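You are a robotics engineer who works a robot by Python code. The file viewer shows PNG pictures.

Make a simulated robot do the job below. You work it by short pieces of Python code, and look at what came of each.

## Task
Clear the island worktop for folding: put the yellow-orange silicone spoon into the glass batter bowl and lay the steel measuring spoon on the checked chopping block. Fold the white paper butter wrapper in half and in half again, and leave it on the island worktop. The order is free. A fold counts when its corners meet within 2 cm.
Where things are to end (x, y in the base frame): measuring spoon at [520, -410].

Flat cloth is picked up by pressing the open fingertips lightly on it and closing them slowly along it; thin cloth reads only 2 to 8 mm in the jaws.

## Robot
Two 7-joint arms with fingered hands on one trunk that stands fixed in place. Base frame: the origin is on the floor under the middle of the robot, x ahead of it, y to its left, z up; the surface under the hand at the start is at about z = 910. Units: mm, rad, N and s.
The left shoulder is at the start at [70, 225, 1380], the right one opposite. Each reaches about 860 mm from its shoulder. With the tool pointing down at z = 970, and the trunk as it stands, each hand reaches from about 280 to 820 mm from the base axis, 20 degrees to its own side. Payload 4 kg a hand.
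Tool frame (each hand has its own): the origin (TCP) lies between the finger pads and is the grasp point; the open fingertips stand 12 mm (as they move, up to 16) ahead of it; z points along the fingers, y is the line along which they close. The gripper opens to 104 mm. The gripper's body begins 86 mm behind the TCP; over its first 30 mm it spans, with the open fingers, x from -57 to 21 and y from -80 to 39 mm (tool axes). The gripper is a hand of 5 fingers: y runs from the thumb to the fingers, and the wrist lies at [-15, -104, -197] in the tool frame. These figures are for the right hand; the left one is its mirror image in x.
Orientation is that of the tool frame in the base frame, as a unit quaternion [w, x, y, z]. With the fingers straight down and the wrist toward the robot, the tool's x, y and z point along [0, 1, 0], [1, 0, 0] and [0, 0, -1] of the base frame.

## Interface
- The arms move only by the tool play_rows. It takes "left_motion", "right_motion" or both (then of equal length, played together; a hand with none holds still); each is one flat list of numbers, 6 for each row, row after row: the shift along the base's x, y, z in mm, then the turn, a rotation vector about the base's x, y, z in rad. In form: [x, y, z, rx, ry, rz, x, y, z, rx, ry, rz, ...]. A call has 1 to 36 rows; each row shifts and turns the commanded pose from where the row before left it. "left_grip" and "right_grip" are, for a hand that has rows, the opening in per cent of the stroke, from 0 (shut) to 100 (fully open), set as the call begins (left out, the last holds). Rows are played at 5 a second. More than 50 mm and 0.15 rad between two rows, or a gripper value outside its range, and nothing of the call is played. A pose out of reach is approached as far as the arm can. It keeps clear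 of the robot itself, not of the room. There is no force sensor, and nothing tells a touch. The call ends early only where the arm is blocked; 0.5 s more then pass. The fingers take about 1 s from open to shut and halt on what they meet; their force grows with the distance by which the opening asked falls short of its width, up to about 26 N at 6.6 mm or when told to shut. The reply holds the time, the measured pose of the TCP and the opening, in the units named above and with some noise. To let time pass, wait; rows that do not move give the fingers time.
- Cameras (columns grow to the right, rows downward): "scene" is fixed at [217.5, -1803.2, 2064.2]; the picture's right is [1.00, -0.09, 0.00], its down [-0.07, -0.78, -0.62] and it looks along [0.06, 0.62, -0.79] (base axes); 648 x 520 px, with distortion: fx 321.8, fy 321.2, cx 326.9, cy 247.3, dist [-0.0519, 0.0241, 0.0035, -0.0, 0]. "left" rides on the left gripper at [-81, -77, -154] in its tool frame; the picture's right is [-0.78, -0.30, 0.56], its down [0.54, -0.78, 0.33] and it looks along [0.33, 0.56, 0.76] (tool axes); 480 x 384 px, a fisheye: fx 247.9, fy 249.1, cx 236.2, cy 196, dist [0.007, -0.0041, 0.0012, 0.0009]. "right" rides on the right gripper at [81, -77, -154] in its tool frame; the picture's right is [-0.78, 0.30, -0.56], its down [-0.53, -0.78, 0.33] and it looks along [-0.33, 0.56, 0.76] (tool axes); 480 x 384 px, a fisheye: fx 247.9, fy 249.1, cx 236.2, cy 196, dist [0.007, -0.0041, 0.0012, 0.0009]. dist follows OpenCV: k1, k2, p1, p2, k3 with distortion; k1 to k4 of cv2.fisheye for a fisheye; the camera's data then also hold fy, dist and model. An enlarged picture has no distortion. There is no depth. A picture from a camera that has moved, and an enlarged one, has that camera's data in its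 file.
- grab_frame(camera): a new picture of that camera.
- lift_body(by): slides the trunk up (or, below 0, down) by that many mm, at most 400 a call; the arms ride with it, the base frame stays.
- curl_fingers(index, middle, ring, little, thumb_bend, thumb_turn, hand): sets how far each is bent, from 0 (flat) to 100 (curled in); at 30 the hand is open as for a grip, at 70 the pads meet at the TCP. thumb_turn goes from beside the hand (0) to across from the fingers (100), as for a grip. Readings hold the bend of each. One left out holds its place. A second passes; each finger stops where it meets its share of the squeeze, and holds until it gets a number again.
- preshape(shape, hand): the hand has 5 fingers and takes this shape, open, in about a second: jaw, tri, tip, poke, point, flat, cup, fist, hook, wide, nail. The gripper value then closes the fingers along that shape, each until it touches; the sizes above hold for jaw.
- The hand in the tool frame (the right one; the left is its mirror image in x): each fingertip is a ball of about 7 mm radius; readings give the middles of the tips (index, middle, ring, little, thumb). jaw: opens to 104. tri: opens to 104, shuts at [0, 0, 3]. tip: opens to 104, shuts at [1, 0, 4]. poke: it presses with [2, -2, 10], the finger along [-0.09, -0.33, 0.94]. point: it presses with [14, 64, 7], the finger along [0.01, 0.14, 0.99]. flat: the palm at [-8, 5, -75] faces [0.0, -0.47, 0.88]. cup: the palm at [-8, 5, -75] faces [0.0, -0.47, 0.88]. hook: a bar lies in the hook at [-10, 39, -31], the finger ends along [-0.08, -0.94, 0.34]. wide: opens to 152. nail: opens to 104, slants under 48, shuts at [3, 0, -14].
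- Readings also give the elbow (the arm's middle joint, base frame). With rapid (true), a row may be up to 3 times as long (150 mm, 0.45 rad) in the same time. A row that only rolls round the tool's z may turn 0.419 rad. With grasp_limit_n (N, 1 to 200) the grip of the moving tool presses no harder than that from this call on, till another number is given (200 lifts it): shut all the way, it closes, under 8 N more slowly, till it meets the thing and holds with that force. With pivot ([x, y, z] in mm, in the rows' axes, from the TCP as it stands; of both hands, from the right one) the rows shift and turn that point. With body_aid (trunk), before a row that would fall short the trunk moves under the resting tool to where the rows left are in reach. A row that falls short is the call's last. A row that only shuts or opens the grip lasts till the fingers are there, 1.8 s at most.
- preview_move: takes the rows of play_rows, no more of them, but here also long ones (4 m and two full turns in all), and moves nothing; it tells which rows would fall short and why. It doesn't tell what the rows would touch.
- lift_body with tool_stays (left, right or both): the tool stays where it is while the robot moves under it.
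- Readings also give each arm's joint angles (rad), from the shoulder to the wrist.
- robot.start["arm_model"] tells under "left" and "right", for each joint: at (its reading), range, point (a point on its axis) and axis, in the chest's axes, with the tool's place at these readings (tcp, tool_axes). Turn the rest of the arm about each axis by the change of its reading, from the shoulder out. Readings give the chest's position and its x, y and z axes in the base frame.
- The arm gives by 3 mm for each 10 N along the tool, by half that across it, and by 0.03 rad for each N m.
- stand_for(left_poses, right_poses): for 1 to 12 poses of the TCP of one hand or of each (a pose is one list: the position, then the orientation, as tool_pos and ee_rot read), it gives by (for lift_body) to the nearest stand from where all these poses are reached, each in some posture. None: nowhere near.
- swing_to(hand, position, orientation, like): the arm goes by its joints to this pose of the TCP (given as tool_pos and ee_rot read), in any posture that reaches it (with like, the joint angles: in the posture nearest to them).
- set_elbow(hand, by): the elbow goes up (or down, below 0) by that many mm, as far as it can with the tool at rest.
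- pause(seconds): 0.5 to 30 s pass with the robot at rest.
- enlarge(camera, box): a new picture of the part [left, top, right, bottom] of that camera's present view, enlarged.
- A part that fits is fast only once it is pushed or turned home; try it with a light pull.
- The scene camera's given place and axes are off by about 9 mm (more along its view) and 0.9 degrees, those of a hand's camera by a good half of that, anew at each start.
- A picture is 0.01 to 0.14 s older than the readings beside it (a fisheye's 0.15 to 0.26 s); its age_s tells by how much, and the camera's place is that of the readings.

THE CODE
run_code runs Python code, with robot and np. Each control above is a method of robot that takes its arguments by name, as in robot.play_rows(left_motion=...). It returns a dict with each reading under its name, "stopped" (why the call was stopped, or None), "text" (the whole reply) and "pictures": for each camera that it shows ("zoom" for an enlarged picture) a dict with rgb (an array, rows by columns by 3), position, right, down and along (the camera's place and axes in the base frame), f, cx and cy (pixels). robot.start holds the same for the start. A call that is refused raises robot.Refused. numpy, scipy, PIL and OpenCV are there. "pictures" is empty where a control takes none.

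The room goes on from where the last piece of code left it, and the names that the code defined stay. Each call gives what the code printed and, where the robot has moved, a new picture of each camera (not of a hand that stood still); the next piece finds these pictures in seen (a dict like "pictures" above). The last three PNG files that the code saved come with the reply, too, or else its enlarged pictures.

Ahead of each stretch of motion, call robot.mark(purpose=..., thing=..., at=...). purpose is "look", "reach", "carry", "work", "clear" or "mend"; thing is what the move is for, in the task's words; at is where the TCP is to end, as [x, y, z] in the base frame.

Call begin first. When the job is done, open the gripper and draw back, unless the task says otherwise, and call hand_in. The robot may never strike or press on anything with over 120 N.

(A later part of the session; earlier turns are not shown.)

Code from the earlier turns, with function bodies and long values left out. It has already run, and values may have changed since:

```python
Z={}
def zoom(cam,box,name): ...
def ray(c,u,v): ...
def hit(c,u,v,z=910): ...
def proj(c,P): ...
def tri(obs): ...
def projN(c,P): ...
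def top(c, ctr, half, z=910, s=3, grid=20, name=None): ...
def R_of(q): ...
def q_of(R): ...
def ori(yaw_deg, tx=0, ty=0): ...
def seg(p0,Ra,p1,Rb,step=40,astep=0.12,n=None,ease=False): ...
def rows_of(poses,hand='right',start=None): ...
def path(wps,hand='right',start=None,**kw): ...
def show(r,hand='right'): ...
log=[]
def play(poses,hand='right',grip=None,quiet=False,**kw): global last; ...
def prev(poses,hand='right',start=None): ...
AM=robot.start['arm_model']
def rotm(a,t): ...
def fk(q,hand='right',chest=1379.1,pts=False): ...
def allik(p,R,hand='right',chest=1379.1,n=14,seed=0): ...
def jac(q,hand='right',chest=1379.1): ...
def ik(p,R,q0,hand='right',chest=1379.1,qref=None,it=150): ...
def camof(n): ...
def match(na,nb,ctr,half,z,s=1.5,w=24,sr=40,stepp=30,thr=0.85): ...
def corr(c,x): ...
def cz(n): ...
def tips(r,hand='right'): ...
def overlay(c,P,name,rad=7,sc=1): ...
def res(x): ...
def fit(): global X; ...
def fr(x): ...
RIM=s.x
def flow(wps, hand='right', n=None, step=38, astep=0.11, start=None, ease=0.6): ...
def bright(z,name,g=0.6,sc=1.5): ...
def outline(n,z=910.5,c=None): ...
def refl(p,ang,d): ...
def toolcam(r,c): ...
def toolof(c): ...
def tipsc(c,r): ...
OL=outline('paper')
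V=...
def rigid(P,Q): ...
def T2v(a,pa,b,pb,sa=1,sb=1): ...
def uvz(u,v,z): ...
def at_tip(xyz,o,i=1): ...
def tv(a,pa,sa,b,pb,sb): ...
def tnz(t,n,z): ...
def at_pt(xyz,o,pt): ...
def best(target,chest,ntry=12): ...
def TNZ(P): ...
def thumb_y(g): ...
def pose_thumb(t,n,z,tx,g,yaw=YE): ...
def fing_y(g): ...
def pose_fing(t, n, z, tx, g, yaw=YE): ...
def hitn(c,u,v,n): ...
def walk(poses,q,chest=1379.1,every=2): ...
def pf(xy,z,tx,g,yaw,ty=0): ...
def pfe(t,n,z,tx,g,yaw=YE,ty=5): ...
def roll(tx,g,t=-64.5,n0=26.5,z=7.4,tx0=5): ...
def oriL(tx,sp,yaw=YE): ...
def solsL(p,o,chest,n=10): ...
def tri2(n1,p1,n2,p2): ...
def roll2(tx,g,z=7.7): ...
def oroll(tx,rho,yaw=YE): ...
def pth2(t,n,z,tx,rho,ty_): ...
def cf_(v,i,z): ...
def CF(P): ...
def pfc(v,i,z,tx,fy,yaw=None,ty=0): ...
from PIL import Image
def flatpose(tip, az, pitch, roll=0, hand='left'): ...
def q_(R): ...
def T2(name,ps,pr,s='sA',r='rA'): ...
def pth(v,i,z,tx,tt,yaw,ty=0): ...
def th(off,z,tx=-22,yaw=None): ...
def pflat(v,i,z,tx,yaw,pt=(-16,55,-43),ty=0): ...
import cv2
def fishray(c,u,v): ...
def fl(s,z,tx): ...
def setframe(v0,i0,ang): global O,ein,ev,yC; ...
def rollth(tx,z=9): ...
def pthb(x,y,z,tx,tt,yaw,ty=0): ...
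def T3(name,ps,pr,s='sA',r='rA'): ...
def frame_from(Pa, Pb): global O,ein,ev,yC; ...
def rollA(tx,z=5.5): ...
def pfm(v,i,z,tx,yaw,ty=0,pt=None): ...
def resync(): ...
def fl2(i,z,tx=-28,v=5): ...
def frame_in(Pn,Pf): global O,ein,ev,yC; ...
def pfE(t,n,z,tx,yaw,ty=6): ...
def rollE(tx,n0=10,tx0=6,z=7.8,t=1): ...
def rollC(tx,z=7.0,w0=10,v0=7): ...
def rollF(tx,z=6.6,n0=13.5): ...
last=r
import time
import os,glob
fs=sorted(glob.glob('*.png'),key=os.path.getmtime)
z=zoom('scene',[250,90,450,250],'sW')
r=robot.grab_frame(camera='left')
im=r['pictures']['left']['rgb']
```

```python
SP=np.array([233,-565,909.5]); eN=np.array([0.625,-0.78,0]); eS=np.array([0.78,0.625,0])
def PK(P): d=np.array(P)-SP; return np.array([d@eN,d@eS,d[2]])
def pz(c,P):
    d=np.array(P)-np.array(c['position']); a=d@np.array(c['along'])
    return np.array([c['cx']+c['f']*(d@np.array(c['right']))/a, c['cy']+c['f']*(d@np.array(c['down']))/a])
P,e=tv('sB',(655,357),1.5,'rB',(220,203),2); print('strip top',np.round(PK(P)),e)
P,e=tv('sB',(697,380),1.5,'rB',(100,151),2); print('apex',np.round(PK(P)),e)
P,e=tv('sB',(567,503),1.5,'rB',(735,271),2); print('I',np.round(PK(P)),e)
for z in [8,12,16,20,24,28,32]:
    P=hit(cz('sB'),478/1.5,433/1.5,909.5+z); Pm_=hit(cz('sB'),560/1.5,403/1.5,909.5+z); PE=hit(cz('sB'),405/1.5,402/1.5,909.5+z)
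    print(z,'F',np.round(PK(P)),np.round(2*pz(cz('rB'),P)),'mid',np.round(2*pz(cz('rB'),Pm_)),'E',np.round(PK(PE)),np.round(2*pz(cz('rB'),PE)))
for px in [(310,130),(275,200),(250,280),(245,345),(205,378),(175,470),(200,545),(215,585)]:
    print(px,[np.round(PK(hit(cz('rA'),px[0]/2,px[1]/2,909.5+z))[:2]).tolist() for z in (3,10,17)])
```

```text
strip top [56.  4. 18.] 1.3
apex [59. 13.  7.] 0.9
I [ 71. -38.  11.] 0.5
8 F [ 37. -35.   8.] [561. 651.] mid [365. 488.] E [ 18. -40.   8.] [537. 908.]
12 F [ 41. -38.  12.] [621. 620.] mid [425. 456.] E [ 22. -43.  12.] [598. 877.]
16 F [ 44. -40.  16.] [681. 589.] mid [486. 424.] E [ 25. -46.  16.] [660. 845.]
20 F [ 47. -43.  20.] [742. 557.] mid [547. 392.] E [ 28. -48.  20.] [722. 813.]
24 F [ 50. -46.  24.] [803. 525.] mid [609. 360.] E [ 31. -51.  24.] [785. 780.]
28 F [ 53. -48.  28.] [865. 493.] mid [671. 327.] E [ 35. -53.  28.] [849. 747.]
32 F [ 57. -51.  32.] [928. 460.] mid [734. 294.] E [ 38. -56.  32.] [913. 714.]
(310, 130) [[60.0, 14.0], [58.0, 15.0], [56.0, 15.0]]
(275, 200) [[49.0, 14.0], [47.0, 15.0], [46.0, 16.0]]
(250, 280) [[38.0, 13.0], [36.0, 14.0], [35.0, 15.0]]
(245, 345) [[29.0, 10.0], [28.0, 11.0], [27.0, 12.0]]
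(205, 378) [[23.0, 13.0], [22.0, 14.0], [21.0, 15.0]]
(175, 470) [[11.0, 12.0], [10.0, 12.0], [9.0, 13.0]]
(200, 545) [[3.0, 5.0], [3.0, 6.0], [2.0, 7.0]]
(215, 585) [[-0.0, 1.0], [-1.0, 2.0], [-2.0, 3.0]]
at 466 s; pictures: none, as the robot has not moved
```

```python
np.set_printoptions(suppress=True,precision=2,linewidth=160)
def dirv(a): return np.array([np.cos(np.radians(a)),np.sin(np.radians(a)),0.])
def pose_at(P,pt,yaw,tx=0,ty=0):
    R=ori(yaw,tx,ty); return (np.array(P,float)-R.apply(np.array(pt,float)),R)
def pk(i,s,z,S=None,mu=None):
    S=SP if S is None else S; mu=MU if mu is None else mu
    return S+dirv(mu)*i+dirv(mu+90)*s+[0,0,z]
MU=-51.3
qn=np.array(last['right_joint angles'])
# twist path
C0=pk(39,-53,8); C1=tnz(120,78,8)
print('C0',C0,TNZ(C0),'C1',C1)
for y0_,y1_ in [(0,-124),(-15,-139)]:
  for tx in [0,10]:
    q=qn.copy()
    for a in np.linspace(0,1,7):
        p,R=pose_at(C0+(C1-C0)*a,(-2.5,59,3.5),y0_+(y1_-y0_)*a,tx)
        q,e=ik(p,R,q); P=fk(q,pts=True)[2]
        print(y0_,tx,round(a,2),q,round(e,1),'elbow',np.round(P[3]))
# left pin
for ch in [1379,1280,1200]:
  for yl in [-80,-90,-100]:
    for tx in [-10,0]:
        p,R=pose_at(tnz(125,75,7),(19,88,-9),yl,tx)
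        rg=np.array(AM['left']['range']); best=[]
        for sd in range(6):
            q,e=ik(p,R,np.random.RandomState(sd).uniform(rg[:,0],rg[:,1]),'left',ch,qref=rg.mean(1))
            if e<2: best.append(q)
        print(ch,yl,tx,len(best),[ (q.round(2).tolist(),np.round(fk(q,'left',ch,True)[2][3]).tolist()) for q in best[:2]])
```

```text
C0 [ 216.02 -628.57  917.5 ] [-14.27 108.14   8.  ] C1 [ 290.13 -512.62  917.5 ]
0 0 0.0 [ 0.5   0.4   2.01  1.52 -0.03 -1.94 -1.98] 0.0 elbow [ 204. -370. 1114.]
0 0 0.17 [ 0.68  0.23  2.09  1.81 -0.06 -1.79 -1.83] 0.0 elbow [ 260. -317. 1125.]
0 0 0.33 [ 0.88  0.07  2.18  2.02 -0.08 -1.53 -1.67] 0.0 elbow [ 316. -263. 1162.]
0 0 0.5 [ 1.12 -0.08  2.28  2.13 -0.08 -1.15 -1.51] 0.0 elbow [ 361. -214. 1222.]
0 0 0.67 [ 1.36 -0.15  2.41  2.12 -0.06 -0.7  -1.36] 0.0 elbow [ 387. -188. 1295.]
0 0 0.83 [ 1.54 -0.14  2.53  2.    0.01 -0.23 -1.26] 0.0 elbow [ 398. -190. 1353.]
0 0 1.0 [ 1.62 -0.1   2.57  1.82  0.15  0.19 -1.17] 8.1 elbow [ 400. -203. 1378.]
0 10 0.0 [ 0.53  0.36  1.89  1.58 -0.18 -1.9  -1.93] 0.0 elbow [ 217. -359. 1116.]
0 10 0.17 [ 0.68  0.2   1.95  1.82 -0.24 -1.76 -1.72] 0.0 elbow [ 265. -310. 1126.]
0 10 0.33 [ 0.85  0.05  2.01  2.   -0.3  -1.54 -1.49] 0.0 elbow [ 311. -258. 1156.]
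0 10 0.5 [ 1.04 -0.1   2.08  2.09 -0.38 -1.23 -1.22] 0.0 elbow [ 349. -209. 1203.]
0 10 0.67 [ 1.26 -0.19  2.19  2.1  -0.53 -0.87 -0.91] 0.0 elbow [ 378. -180. 1267.]
0 10 0.83 [ 1.55 -0.09  2.42  2.03 -0.71 -0.41 -0.64] 0.0 elbow [ 399. -208. 1358.]
0 10 1.0 [ 1.79  0.15  2.57  1.91 -0.56  0.06 -0.7 ] 69.4 elbow [ 391. -283. 1432.]
-15 0 0.0 [ 0.57  0.31  2.05  1.69 -0.02 -1.84 -1.83] 0.0 elbow [ 229. -341. 1114.]
-15 0 0.17 [ 0.77  0.14  2.13  1.93 -0.05 -1.63 -1.67] 0.0 elbow [ 288. -287. 1138.]
-15 0 0.33 [ 0.99 -0.02  2.22  2.08 -0.08 -1.3  -1.51] 0.0 elbow [ 340. -234. 1189.]
-15 0 0.5 [ 1.24 -0.13  2.33  2.12 -0.11 -0.86 -1.34] 0.0 elbow [ 377. -198. 1259.]
-15 0 0.67 [ 1.47 -0.12  2.47  2.04 -0.09 -0.39 -1.22] 0.0 elbow [ 396. -196. 1331.]
-15 0 0.83 [ 1.6  -0.06  2.57  1.88  0.01  0.04 -1.13] 1.9 elbow [ 400. -214. 1374.]
-15 0 1.0 [ 1.63 -0.02  2.57  1.68  0.21  0.44 -1.08] 6.7 elbow [ 400. -230. 1381.]
-15 10 0.0 [ 0.6   0.29  1.93  1.71 -0.2  -1.81 -1.76] 0.0 elbow [ 240. -337. 1119.]
-15 10 0.17 [ 0.77  0.13  1.98  1.92 -0.27 -1.63 -1.54] 0.0 elbow [ 289. -286. 1139.]
-15 10 0.33 [ 0.95 -0.02  2.04  2.05 -0.35 -1.35 -1.29] 0.0 elbow [ 332. -235. 1178.]
-15 10 0.5 [ 1.15 -0.14  2.12  2.09 -0.48 -1.02 -0.98] 0.0 elbow [ 366. -196. 1235.]
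-15 10 0.67 [ 1.41 -0.14  2.28  2.04 -0.7  -0.62 -0.65] 0.0 elbow [ 392. -194. 1312.]
-15 10 0.83 [ 1.73  0.12  2.57  1.93 -0.78 -0.08 -0.55] 22.1 elbow [ 395. -276. 1413.]
-15 10 1.0 [ 1.81  0.22  2.57  1.8  -0.2   0.26 -0.87] 87.9 elbow [ 384. -308. 1440.]
1379 -80 -10 0 []
1379 -80 0 0 []
1379 -90 -10 0 []
1379 -90 0 0 []
1379 -100 -10 0 []
1379 -100 0 0 []
1280 -80 -10 0 []
1280 -80 0 0 []
1280 -90 -10 0 []
1280 -90 0 0 []
1280 -100 -10 0 []
1280 -100 0 0 []
1200 -80 -10 0 []
1200 -80 0 0 []
1200 -90 -10 0 []
1200 -90 0 0 []
1200 -100 -10 0 []
1200 -100 0 0 []
at 466 s; pictures: none, as the robot has not moved
```

```python
print('RIM',np.round(RIM,1) if not isinstance(RIM,dict) else RIM)
zl=zoom('left',[340,30,480,230],'lA'); bright(zl,'lA',0.7,2)
zs=zoom('scene',[345,135,430,203],'sW'); bright(zs,'sW',0.8,1.5)
ZB=967.1
S2_=tnz(530,187,ZB-909.5); MU2=-160.
print(S2_)
q=qn.copy()
G0=pk(3,-54,40); G1_=pk(3,-54,40,S2_,MU2)
for tx in [15,28]:
    q=qn.copy()
    for a in np.linspace(0,1,7):
        P=G0+(G1_-G0)*a+[0,0,110*np.sin(np.pi*a)**0.7]
        q,e=ik(P,ori(MU+(MU2-MU)*a,tx),q,qref=np.array(AM['right']['range']).mean(1)*0.3+q*0.7); Pj_=fk(q,pts=True)[2]
        print(tx,round(a,2),q,round(e,1),'elbow',np.round(Pj_[3]))
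rg=np.array(AM['left']['range'])
for yl in [-60,-70,-80]:
    p,R=pose_at(pk(25,-62,7,S2_,MU2),(19,88,-9),yl,-3)
    q,e=ik(p,R,np.array(last['left_joint angles']),'left',qref=np.array(last['left_joint angles'])); print('L',yl,q,e,np.round(fk(q,'left',pts=True)[2][3]))
for yr in [10,20,35]:
    p,R=pose_at(pk(38,-33,7,S2_,MU2),(8,85,-11),yr,0)
    q,e=ik(p,R,qn); print('R',yr,q,e,np.round(fk(q,pts=True)[2][3]))
```

```text
RIM [ 708.3 -530.2 1098.1  102.7]
lA (480, 480, 3) 204.0 42.4 437.2
sW (520, 648, 3) 2397.8 -132.9 851.3
[ 657.98 -301.28  967.1 ]
15 0.0 [ 0.64  0.13  1.77  1.86 -0.33 -1.6  -1.05] 0.0 elbow [ 261. -286. 1117.]
15 0.17 [ 0.75 -0.09  1.47  2.12 -0.61 -1.64 -0.57] 0.0 elbow [ 295. -216. 1138.]
15 0.33 [ 0.8  -0.28  1.19  2.14 -0.95 -1.64 -0.04] 0.0 elbow [ 307. -152. 1161.]
15 0.5 [ 0.82 -0.39  0.95  1.99 -1.21 -1.72  0.54] 0.0 elbow [ 305. -114. 1175.]
15 0.67 [ 0.84 -0.4   0.78  1.71 -1.29 -1.88  1.14] 0.3 elbow [ 310. -109. 1183.]
15 0.83 [ 0.93 -0.36  0.72  1.3  -1.2  -1.98  1.78] 0.0 elbow [ 330. -121. 1204.]
15 1.0 [ 1.13 -0.18  0.7   0.53 -0.89 -1.86  2.59] 0.0 elbow [ 372. -180. 1252.]
28 0.0 [ 0.67  0.22  1.69  1.7  -0.57 -1.68 -0.97] 0.0 elbow [ 265. -315. 1128.]
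28 0.17 [ 0.78  0.05  1.44  1.95 -0.75 -1.82 -0.55] 0.0 elbow [ 302. -260. 1146.]
28 0.33 [ 0.85 -0.13  1.23  2.02 -0.94 -1.87 -0.08] 0.0 elbow [ 322. -201. 1166.]
28 0.5 [ 0.89 -0.28  1.05  1.96 -1.09 -1.89  0.45] 0.0 elbow [ 325. -150. 1183.]
28 0.67 [ 0.9  -0.38  0.92  1.78 -1.14 -1.91  1.04] 0.0 elbow [ 322. -116. 1196.]
28 0.83 [ 0.91 -0.4   0.82  1.49 -1.07 -1.92  1.68] 1.9 elbow [ 323. -109. 1201.]
28 1.0 [ 0.98 -0.34  0.8   1.   -0.92 -1.78  2.37] 0.0 elbow [ 340. -129. 1215.]
L -60 [ 1.26 -0.09 -1.88  1.    1.28 -0.49  0.24] 3.651587423967861e-13 [ 379.  176. 1273.]
L -70 [ 1.15 -0.08 -1.63  0.87  1.48 -0.62 -0.35] 1.8377299272287174e-13 [ 368.  178. 1244.]
L -80 [ 1.09 -0.16 -1.42  0.65  1.62 -0.79 -0.84] 4.454315301856608e-13 [ 358.  154. 1234.]
R 10 [ 0.77 -0.4   1.24  1.81 -0.27 -1.42 -1.35] 110.46452809894545 [ 291. -113. 1160.]
R 20 [ 0.92 -0.4   1.41  1.7  -0.33 -1.49 -1.6 ] 54.77359093331392 [ 319. -114. 1192.]
R 35 [ 0.98 -0.34  1.45  1.52 -0.39 -1.61 -1.81] 3.128951274573856e-13 [ 335. -134. 1204.]
at 466 s; pictures: lA.png, sW.png
```

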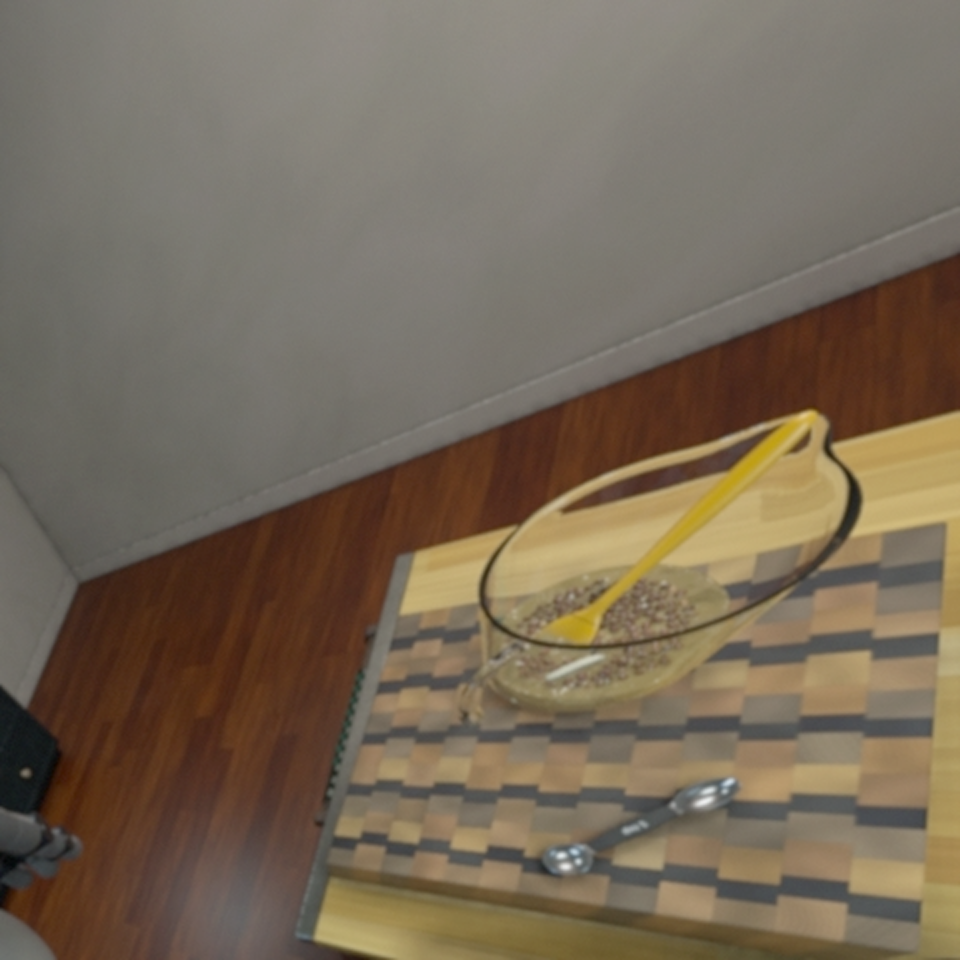

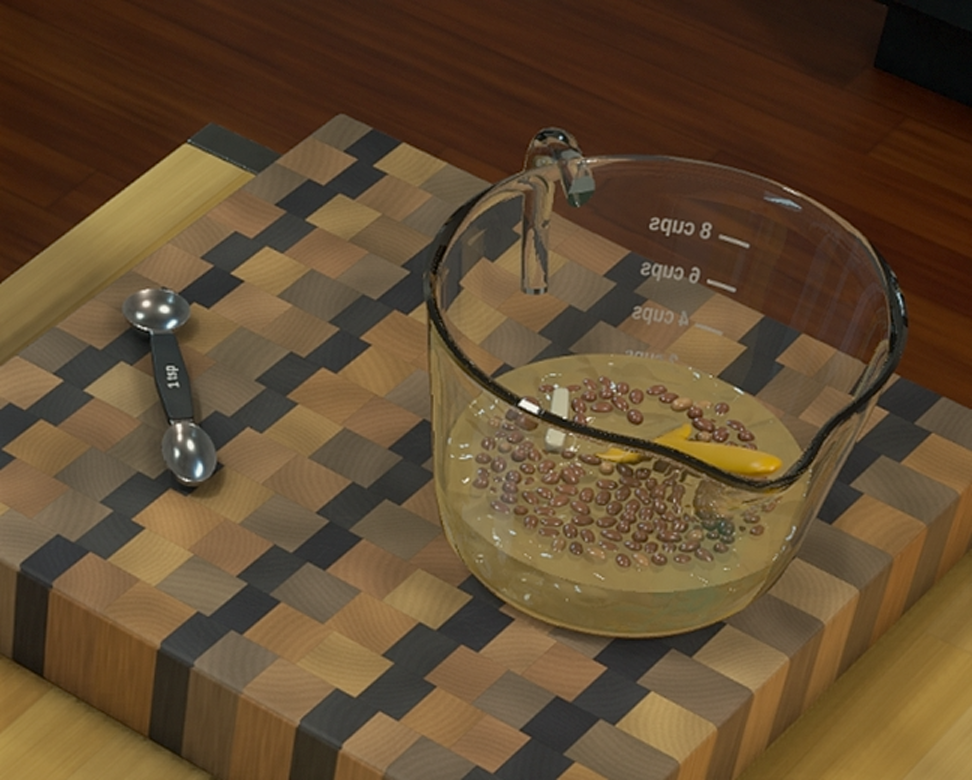

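```python
for nm,ps,pl in [('handle top',(550,135),(462,695)),('handle low',(537,290),(478,712)),('handle root',(580,185),(522,650)),('spoon near',(157,311),(568,858)),('spoon far',(190,453),(708,795)),('block corner',(342,114),(326,868))]:
    P,e=tv('sW',ps,1.5,'lA',pl,2); print(nm,np.round(P),np.round(TNZ(P)),e)
for px in [(342,114),(250,180),(100,290),(480,180)]:
    P=hit(cz('sW'),px[0]/1.5,px[1]/1.5,ZB); print(px,np.round(P),np.round(TNZ(P)))
rgR=np.array(AM['right']['range'])
def sols(p,R,hand='right',chest=1379.1,n=16):
    rg=np.array(AM[hand]['range']); out=[]; rs=np.random.RandomState(1)
    for i in range(n):
        q0=rs.uniform(rg[:,0],rg[:,1]); q,e=ik(p,R,q0,hand,chest,qref=0.5*q0+0.5*rg.mean(1))
        if e<2 and not any(np.abs(q-o).max()<0.35 for o in out): out.append(q)
    return out
p,R=pose_at(pk(38,-33,7,S2_,MU2),(8,85,-11),20,0)
for q in sols(p,R): print('drag',q,np.round(fk(q,pts=True)[2][3]))
for q in sols(G1_,ori(MU2,28)): print('place',q,np.round(fk(q,pts=True)[2][3]))
for q in sols(G0,ori(MU,28)): print('pick',q,np.round(fk(q,pts=True)[2][3]))
```

```text
handle top [ 694. -378. 1070.] [502. 267. 160.] 6.2
handle low [ 696. -406. 1006.] [483. 288.  96.] 2.3
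handle root [ 695. -432. 1080.] [464. 306. 170.] 5.8
spoon near [ 521. -361.  974.] [391. 133.  64.] 2.2
spoon far [ 520. -469.  973.] [314. 209.  63.] 2.8
block corner [ 644. -186.  958.] [601.  95.  48.] 6.0
(342, 114) [ 646. -196.  967.] [596. 104.  58.]
(250, 180) [ 589. -249.  967.] [518. 101.  58.]
(100, 290) [ 500. -333.  967.] [396.  98.  58.]
(480, 180) [ 706. -260.  967.] [593. 192.  58.]
drag [ 0.39 -0.18  0.67  1.69  0.16 -1.54 -0.99] [ 210. -177. 1083.]
drag [ 0.19  0.26  0.2   1.69 -2.6   1.36  2.64] [ 149. -314. 1071.]
drag [ 1.23  1.13 -1.82  1.69  0.91 -0.45  0.62] [ 218. -515. 1321.]
drag [ 1.74 -0.11  2.57  1.69  2.28  0.94  0.74] [ 397. -200. 1417.]
place [ 1.53  0.46 -2.05  1.   -1.29  1.29  0.14] [ 373. -355. 1357.]
place [ 0.83  0.04 -0.02  1.   -0.01 -1.97  2.77] [ 326. -237. 1171.]
place [ 1.07 -0.4   1.02  1.   -1.12 -1.69  2.32] [ 347. -113. 1238.]
place [ 1.23  0.5  -1.39  1.   -1.81  1.57  0.14] [ 353. -365. 1282.]
pick [-0.76  2.05 -0.83  1.7  -2.01 -0.14 -1.47] [ 176. -524. 1471.]
pick [-0.73  0.7   0.84  1.7   0.89 -1.41  0.4 ] [ -83. -448. 1189.]
pick [-0.6   1.99 -0.89  1.7   0.32  0.07  2.41] [ 148. -533. 1471.]
pick [ 2.67  1.19  2.2   1.7   2.52 -0.08  0.15] [ 129. -537. 1470.]
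pick [ 0.09  1.86 -1.29  1.7   1.71 -0.27  0.79] [  68. -547. 1455.]
pick [ 2.5   1.14  2.27  1.7  -2.5  -0.08 -1.04] [ 155. -531. 1472.]
pick [1.53 0.57 2.23 1.7  1.91 0.94 1.59] [ 339. -415. 1355.]
pick [ 1.2   1.9  -2.05  1.7   1.43 -0.62  0.79] [ -16. -543. 1402.]
pick [-1.15  0.97  0.78  1.7  -1.98  1.05 -2.51] [ -84. -505. 1295.]
pick [-0.37  1.93 -1.    1.7  -1.    0.12 -2.65] [ 115. -540. 1468.]
pick [2.47 1.12 2.29 1.7  0.83 0.1  1.93] [ 161. -529. 1472.]
pick [-0.75  2.05 -0.83  1.7   1.1   0.13  1.7 ] [ 174. -525. 1471.]
at 466 s; pictures: none, as the robot has not moved
```

```python
robot.mark(purpose='mend',thing='butter wrapper',at=[float(x) for x in np.round(pk(5,-52,46))])
r=robot.preshape(shape='jaw',hand='right'); last=r; log.append(r); show(r)
zs=zoom('scene',[292,186,324,216],'sA'); zr=zoom('right',[150,205,255,310],'rA')
bright(zs,'sA',0.8,1.5); bright(zr,'rA',0.7,2)
```

```text
t 466.8 stopped None pos [ 242.1 -597.5 1022.3] err [ 0.22 -0.13  0.76] rot err(deg) [-0.18 -0.04  0.31] w 99.5
 bend [30.0, 29.0, 28.0, 24.0, 32.0, 92.0] joints [1.005, 0.152, 1.827, 2.035, -0.459, -1.593, -1.189] elbow [338.4, -296.8, 1201.2] chest [-0.2, 1.0, 1378.4]
 tips [[280.6, -641.3, 1013.3], [267.6, -652.3, 1011.1], [255.0, -664.4, 1013.9], [239.4, -674.4, 1033.2], [219.1, -550.3, 1024.5]]
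sA (520, 648, 3) 4795.6 606.8 953.9
rA (480, 480, 3) 1004.6 395.1 -36.8
at 467 s; pictures: scene, right, sA.png, rA.png
```

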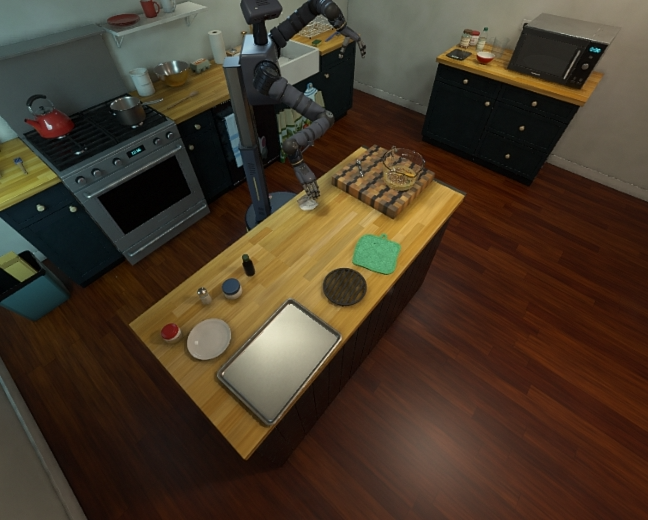

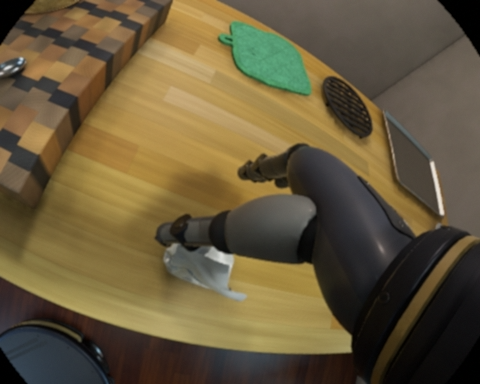

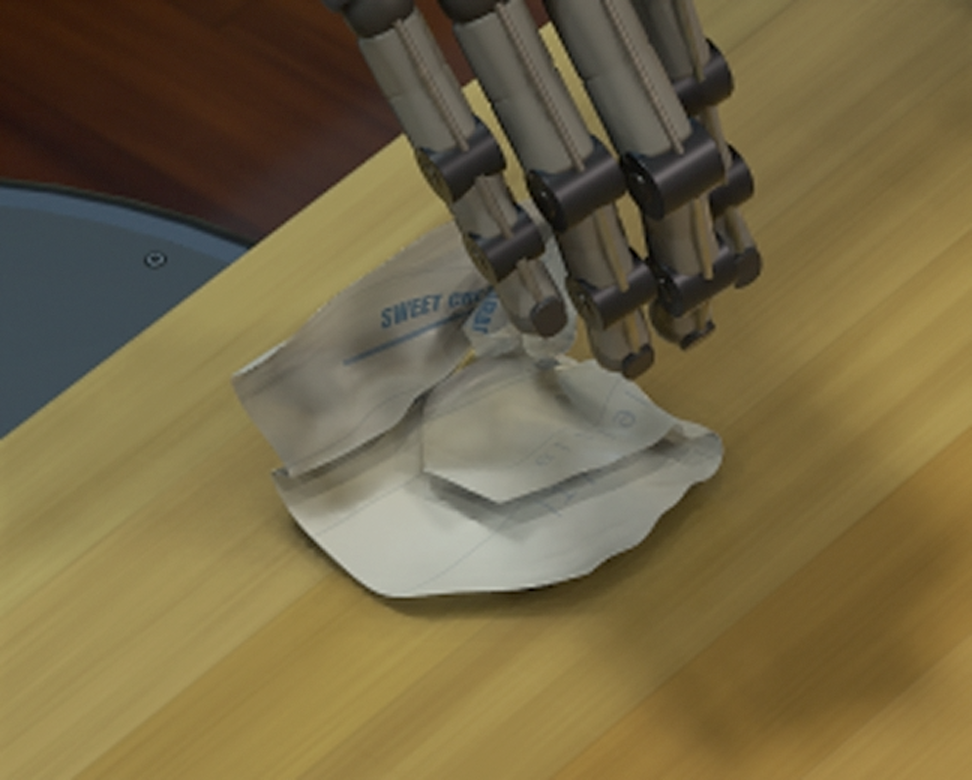

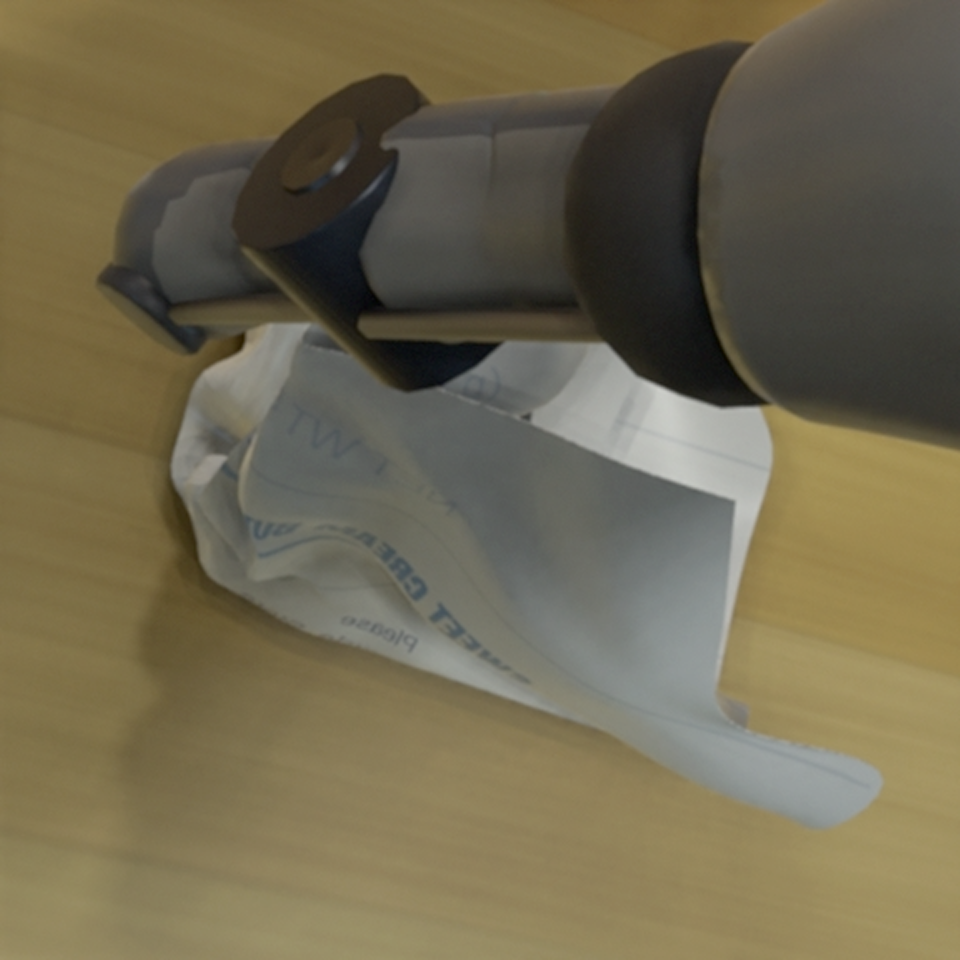

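```python
for nm,px in [('M',(718,690)),('midMN',(727,600)),('N',(736,503)),('L',(882,785)),('LM',(800,745)),('back',(825,828))]:
    for z in [40,50,55,60,65,70,75,80]:
        P=hit(cz('rA'),px[0]/2,px[1]/2,909.5+z); print(nm,z,np.round(PK(P)[:2]),np.round(1.5*pz(cz('sA'),P)),end=' | ')
    print()
```

```text
M 40 [  5. -56.] [328. 371.] | M 50 [  4. -52.] [336. 326.] | M 55 [  3. -50.] [340. 304.] | M 60 [  3. -48.] [344. 281.] | M 65 [  2. -46.] [347. 258.] | M 70 [  2. -43.] [351. 235.] | M 75 [  1. -41.] [355. 212.] | M 80 [  0. -39.] [359. 189.] | 
midMN 40 [ 16. -54.] [367. 389.] | midMN 50 [ 14. -50.] [373. 343.] | midMN 55 [ 13. -48.] [376. 320.] | midMN 60 [ 12. -45.] [380. 297.] | midMN 65 [ 12. -43.] [383. 274.] | midMN 70 [ 11. -41.] [386. 251.] | midMN 75 [ 10. -39.] [389. 227.] | midMN 80 [  9. -37.] [392. 204.] | 
N 40 [ 27. -51.] [411. 409.] | N 50 [ 25. -47.] [415. 363.] | N 55 [ 24. -45.] [418. 339.] | N 60 [ 23. -43.] [420. 315.] | N 65 [ 22. -41.] [422. 292.] | N 70 [ 21. -39.] [425. 268.] | N 75 [ 20. -37.] [427. 244.] | N 80 [ 19. -35.] [429. 220.] | 
L 40 [  2. -82.] [231. 419.] | L 50 [  1. -76.] [243. 372.] | L 55 [  0. -74.] [248. 348.] | L 60 [ -0. -71.] [254. 324.] | L 65 [ -1. -68.] [260. 300.] | L 70 [ -1. -66.] [266. 277.] | L 75 [ -2. -63.] [271. 253.] | L 80 [ -3. -60.] [277. 228.] | 
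LM 40 [  3. -69.] [277. 394.] | LM 50 [  2. -64.] [287. 348.] | LM 55 [  1. -62.] [291. 324.] | LM 60 [  1. -59.] [296. 301.] | LM 65 [ -0. -57.] [301. 278.] | LM 70 [ -1. -55.] [306. 254.] | LM 75 [ -1. -52.] [311. 231.] | LM 80 [ -2. -50.] [316. 207.] | 
back 40 [ -5. -75.] [232. 390.] | back 50 [ -6. -70.] [243. 344.] | back 55 [ -6. -68.] [249. 321.] | back 60 [ -7. -65.] [254. 297.] | back 65 [ -7. -63.] [260. 274.] | back 70 [ -8. -60.] [266. 251.] | back 75 [ -8. -58.] [272. 228.] | back 80 [ -8. -55.] [277. 204.] |
at 467 s; pictures: none, as the robot has not moved
```

```python
TXG=33
RG=ori(MU,TXG); zt=RG.apply([0,0,1])
pG=pk(-2,-50,40)-3.5*zt
poses=flow([(pG-75*zt,RG),(pG-35*zt,RG),(pG,RG)],step=22,astep=0.1)
print(len(poses)); prev(poses)
Gplace=lambda S,mu: (pk(-2,-50,40,S,mu)-3.5*ori(mu,TXG).apply([0,0,1]),ori(mu,TXG))
S2_=tnz(515,183,ZB-909.5); MU2=-150.
pPl,RPl=Gplace(S2_,MU2)
print(pG,pPl)
allp=[(pG-75*zt,RG),(pG,RG),(pG+[0,0,60],RG),(pG+[60,90,135],ori(MU-25,TXG)),(pPl+[-120,-40,90],ori(MU2+25,TXG)),(pPl+[0,0,40],RPl),(pPl,RPl)]
prev(allp)
```

```text
11
every row is in reach
right fingertips at the last pose, as now bent (base frame): [[228.0, -630.0, 918.0], [216.0, -642.0, 916.0], [205.0, -656.0, 919.0], [198.0, -673.0, 937.0], [171.0, -556.0, 977.0]]
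[ 193.92 -596.19  952.44] [ 619.59 -265.66 1010.04]
every row is in reach
right fingertips at the last pose, as now bent (base frame): [[582.0, -295.0, 976.0], [572.0, -281.0, 973.0], [559.0, -269.0, 976.0], [544.0, -259.0, 995.0], [663.0, -250.0, 1035.0]]
at 467 s; pictures: scene
```

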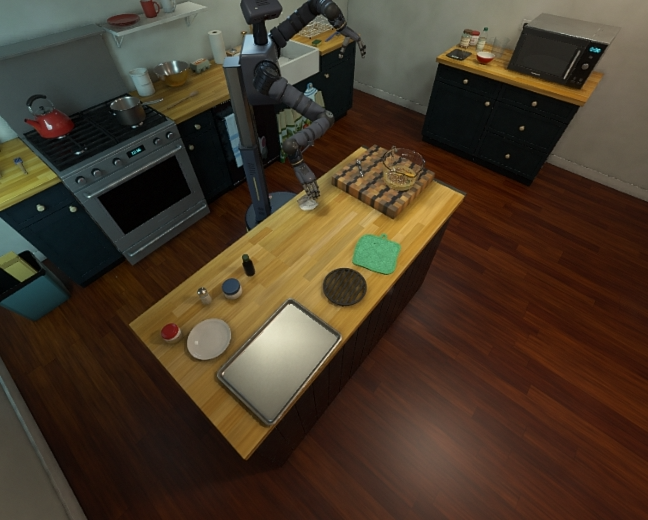

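```python
robot.mark(purpose='reach',thing='butter wrapper',at=[float(x) for x in np.round(pG)])
r=play(poses,grip=28)
zs=zoom('scene',[292,186,324,216],'sA'); zr=zoom('right',[170,130,320,280],'rA')
bright(zs,'sA',0.8,1.5); bright(zr,'rA',0.7,2)
print(np.round([PK(t) for t in tips(r)]))
```

```text
t 469.5 stopped None pos [ 191.5 -597.3  951.8] err [-2.42 -1.11 -0.64] rot err(deg) [ 0.03 -0.1  -0.12] w 27.6
 bend [59.0, 59.0, 59.0, 58.0, 60.0, 100.0] joints [0.838, 0.267, 1.787, 1.653, -0.81, -1.606, -1.075] elbow [300.5, -331.6, 1169.0] chest [-0.4, -0.3, 1381.0]
 tips [[205.9, -606.3, 937.3], [192.1, -616.1, 937.0], [181.4, -629.2, 940.0], [173.7, -645.7, 948.3], [178.5, -581.8, 960.9]]
sA (520, 648, 3) 4795.6 606.8 953.9
rA (480, 480, 3) 738.3 209.6 209.3
[[ 15. -47.  28.]
 [ 14. -64.  27.]
 [ 18. -80.  30.]
 [ 26. -97.  39.]
 [-21. -53.  51.]]
at 469 s; pictures: scene, right, sA.png, rA.png
```

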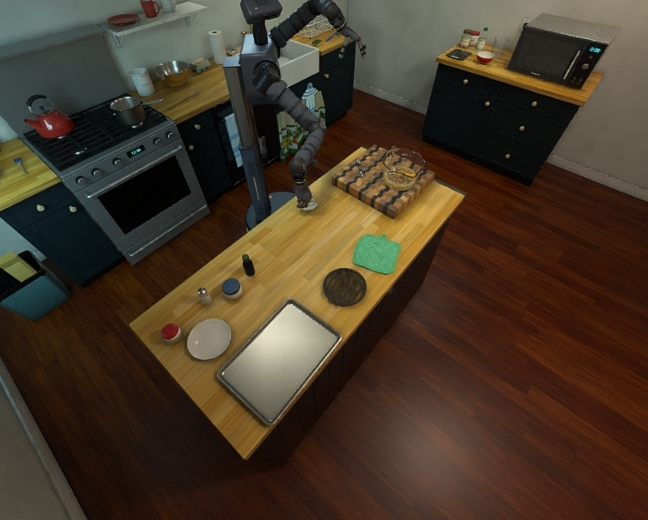

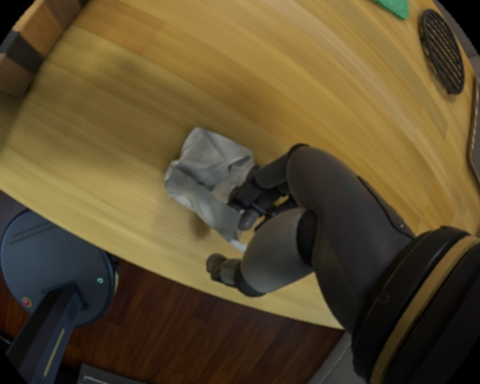

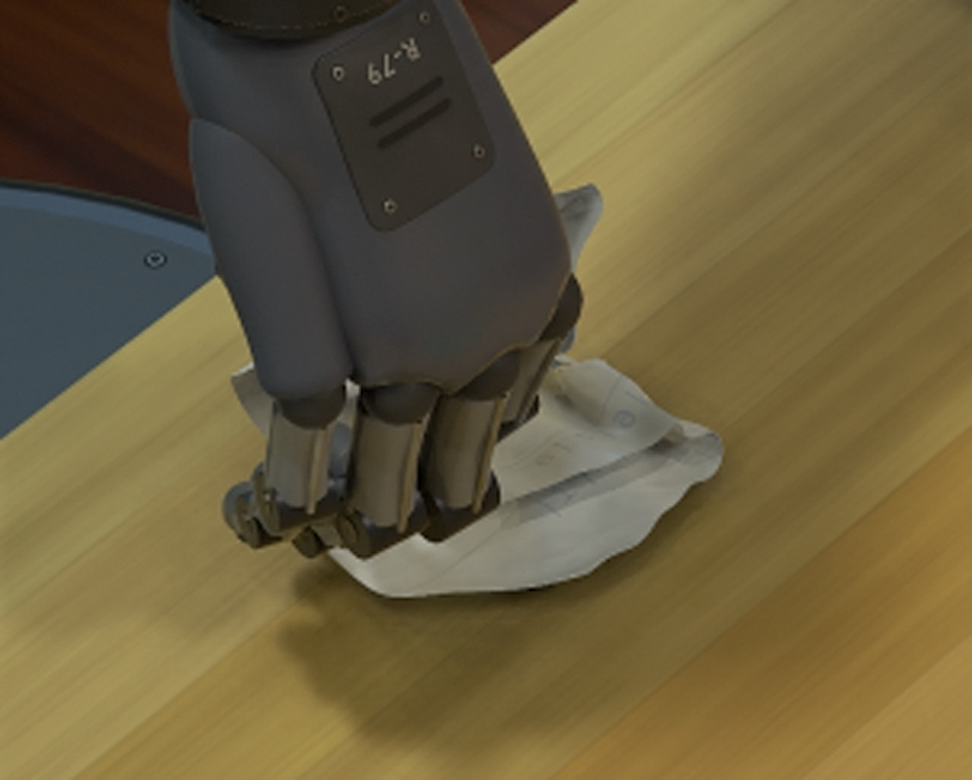

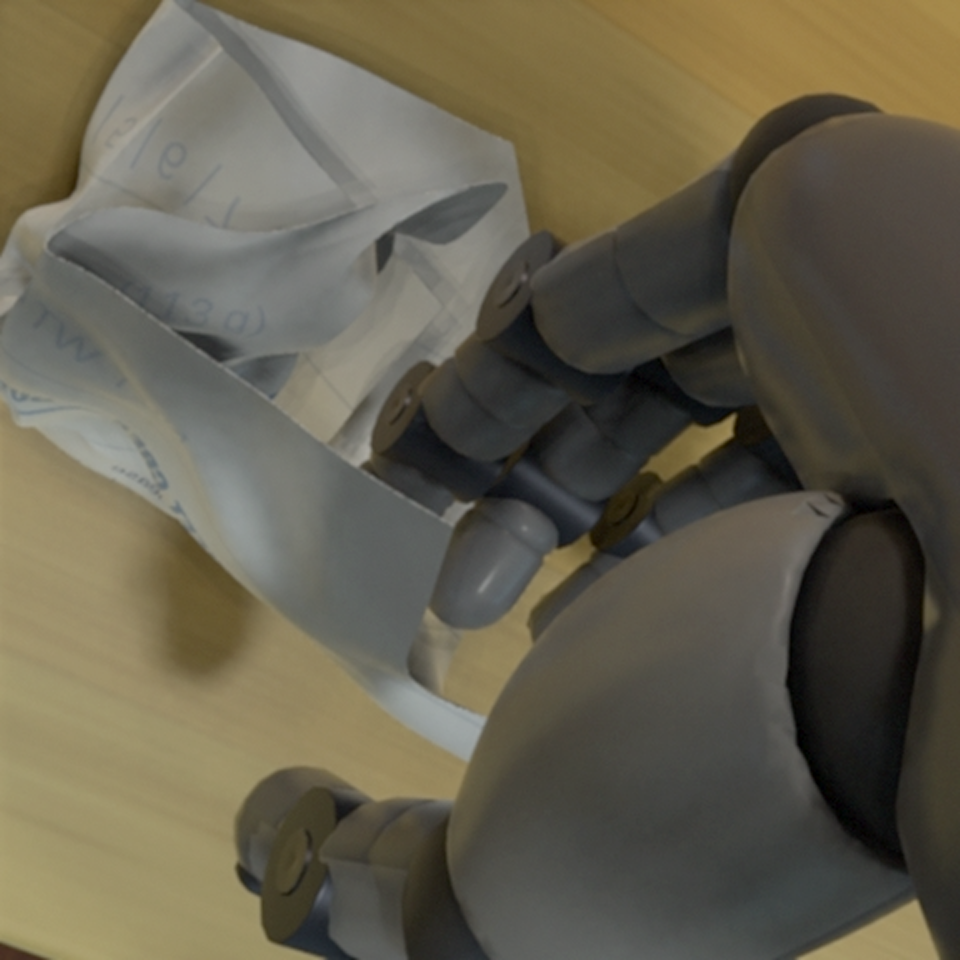

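```python
r=play([(pG,RG)],grip=0,grasp_limit_n=6)
robot.mark(purpose='carry',thing='butter wrapper',at=[float(x) for x in np.round(pPl)])
r=play(flow([(pG+[2,5,50],RG)],step=20))
zs=zoom('scene',[292,180,328,214],'sA'); zr=zoom('right',[150,110,320,280],'rA')
bright(zs,'sA',0.8,1.5); bright(zr,'rA',0.7,2)
```

```text
t 470.8 stopped None pos [ 192.  -597.   951.7] err [-1.92 -0.81 -0.74] rot err(deg) [ 0.03 -0.1  -0.12] w 0.0
 bend [69.0, 70.0, 71.0, 71.0, 70.0, 100.0] joints [0.838, 0.265, 1.785, 1.655, -0.81, -1.606, -1.075] elbow [302.8, -330.1, 1166.4] chest [-0.4, -0.5, 1381.0]
 tips [[196.9, -593.9, 947.0], [184.4, -605.1, 944.8], [171.0, -616.4, 948.9], [165.4, -631.0, 959.2], [185.9, -588.4, 953.2]]
t 472.5 stopped None pos [ 194.6 -590.9 1003. ] err [-1.32  0.29  0.56] rot err(deg) [-0.   -0.02  0.02] w 0.0
 bend [70.0, 71.0, 72.0, 72.0, 70.0, 100.0] joints [0.89, 0.267, 1.698, 1.761, -0.871, -1.721, -1.105] elbow [311.9, -333.1, 1182.1] chest [-0.3, -0.5, 1381.0]
 tips [[199.5, -587.8, 998.3], [185.6, -597.7, 997.2], [171.8, -607.9, 1002.2], [166.1, -625.2, 1011.9], [189.1, -582.5, 1004.8]]
sA (520, 648, 3) 4795.6 576.7 1013.6
rA (480, 480, 3) 644.9 243.5 242.8
at 473 s; pictures: scene, right, sA.png, rA.png
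```

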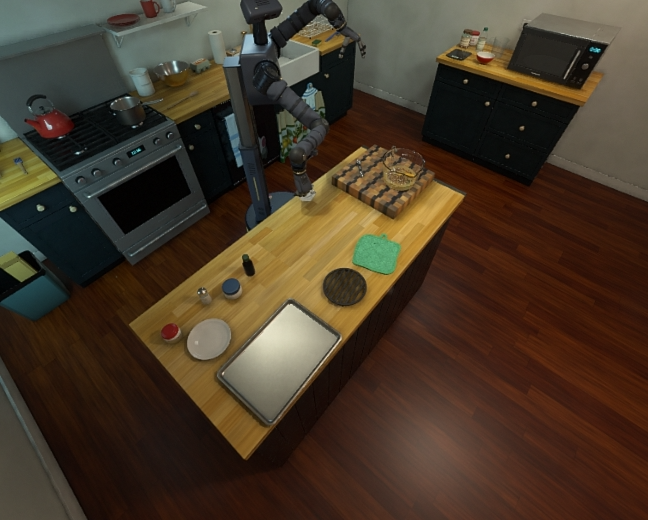

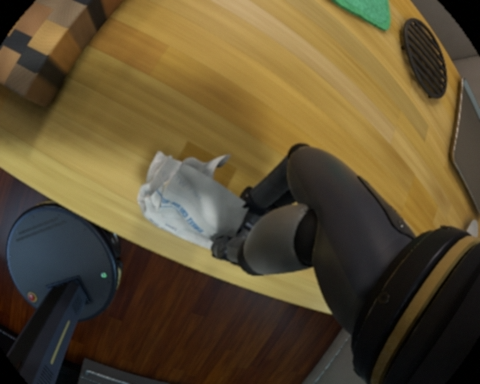

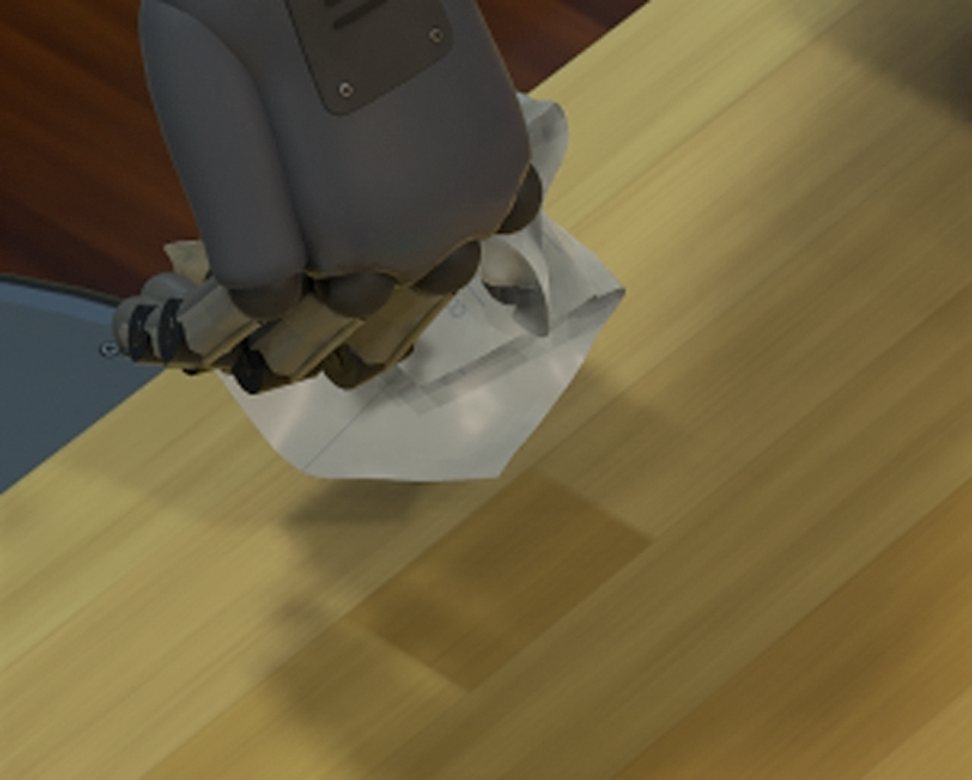

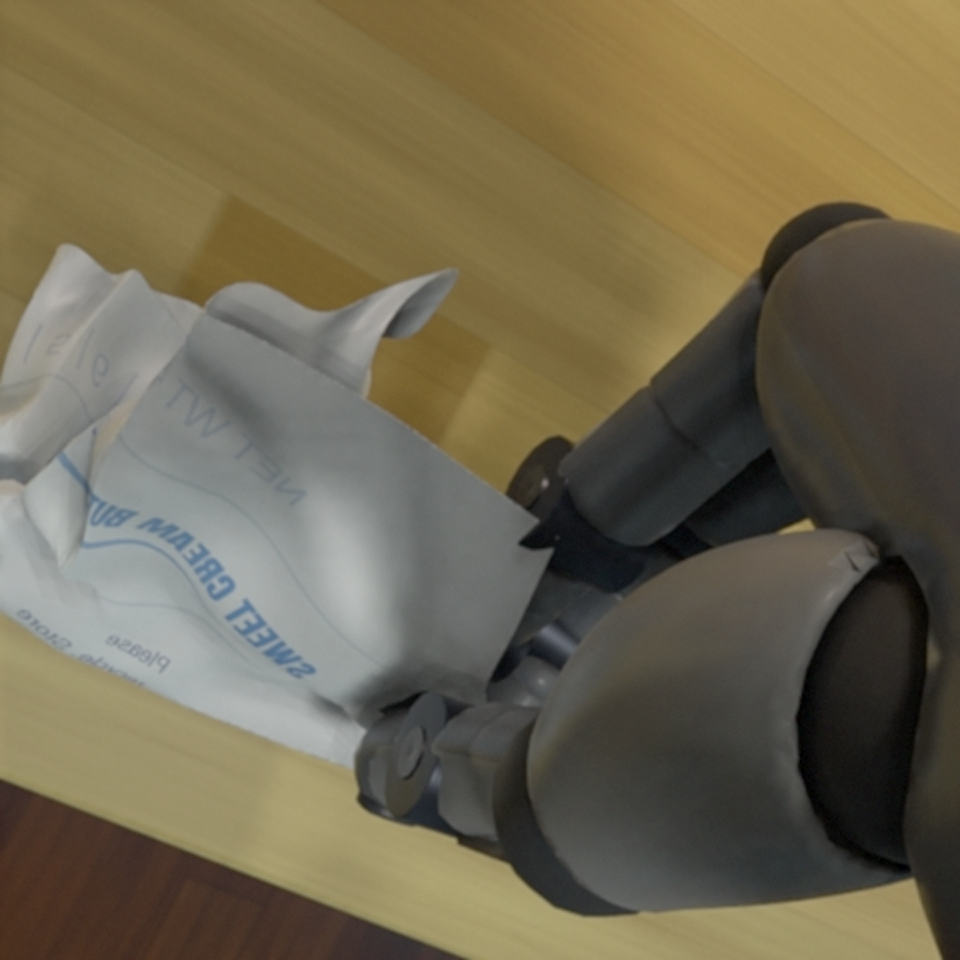

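```python
wps=[(np.array([270,-550,1085.]),ori(MU-12,TXG)),(np.array([470,-390,1115.]),ori(MU-60,TXG)),(pPl+[-15,-8,75],ori(MU2+4,TXG)),(pPl+[0,0,35],RPl)]
poses=flow(wps,step=36,astep=0.11)
poses+=flow([(pPl+[0,0,1],RPl)],step=12,start=poses[-1])
print(len(poses)); pv=prev(poses)
if 'every row' in pv['text']:
    r=play(poses)
    zs=zoom('scene',[355,130,400,168],'sA'); zr=zoom('right',[150,110,320,280],'rA')
    bright(zs,'sA',0.8,1.5); bright(zr,'rA',0.7,2)
```

```text
27
every row is in reach
right fingertips at the last pose, as now bent (base frame): [[622.0, -272.0, 1006.0], [614.0, -257.0, 1005.0], [606.0, -241.0, 1011.0], [591.0, -233.0, 1020.0], [628.0, -261.0, 1013.0]]
t 481.2 stopped None pos [ 618.7 -267.8 1010.4] err [-0.89 -2.14 -0.64] rot err(deg) [-0.24 -0.22 -0.18] w 0.0
 bend [70.0, 71.0, 72.0, 72.0, 70.0, 100.0] joints [1.785, -0.281, 2.553, 1.236, -2.304, -0.866, 2.086] elbow [385.7, -141.7, 1430.1] chest [-0.4, -0.4, 1380.8]
 tips [[622.2, -273.2, 1006.7], [612.9, -258.0, 1006.3], [605.4, -242.7, 1009.5], [589.2, -234.3, 1019.0], [625.6, -262.7, 1011.7]]
sA (520, 648, 3) 4268.6 -353.9 1579.5
rA (480, 480, 3) 644.9 243.5 242.8
at 481 s; pictures: scene, right, sA.png, rA.png
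```

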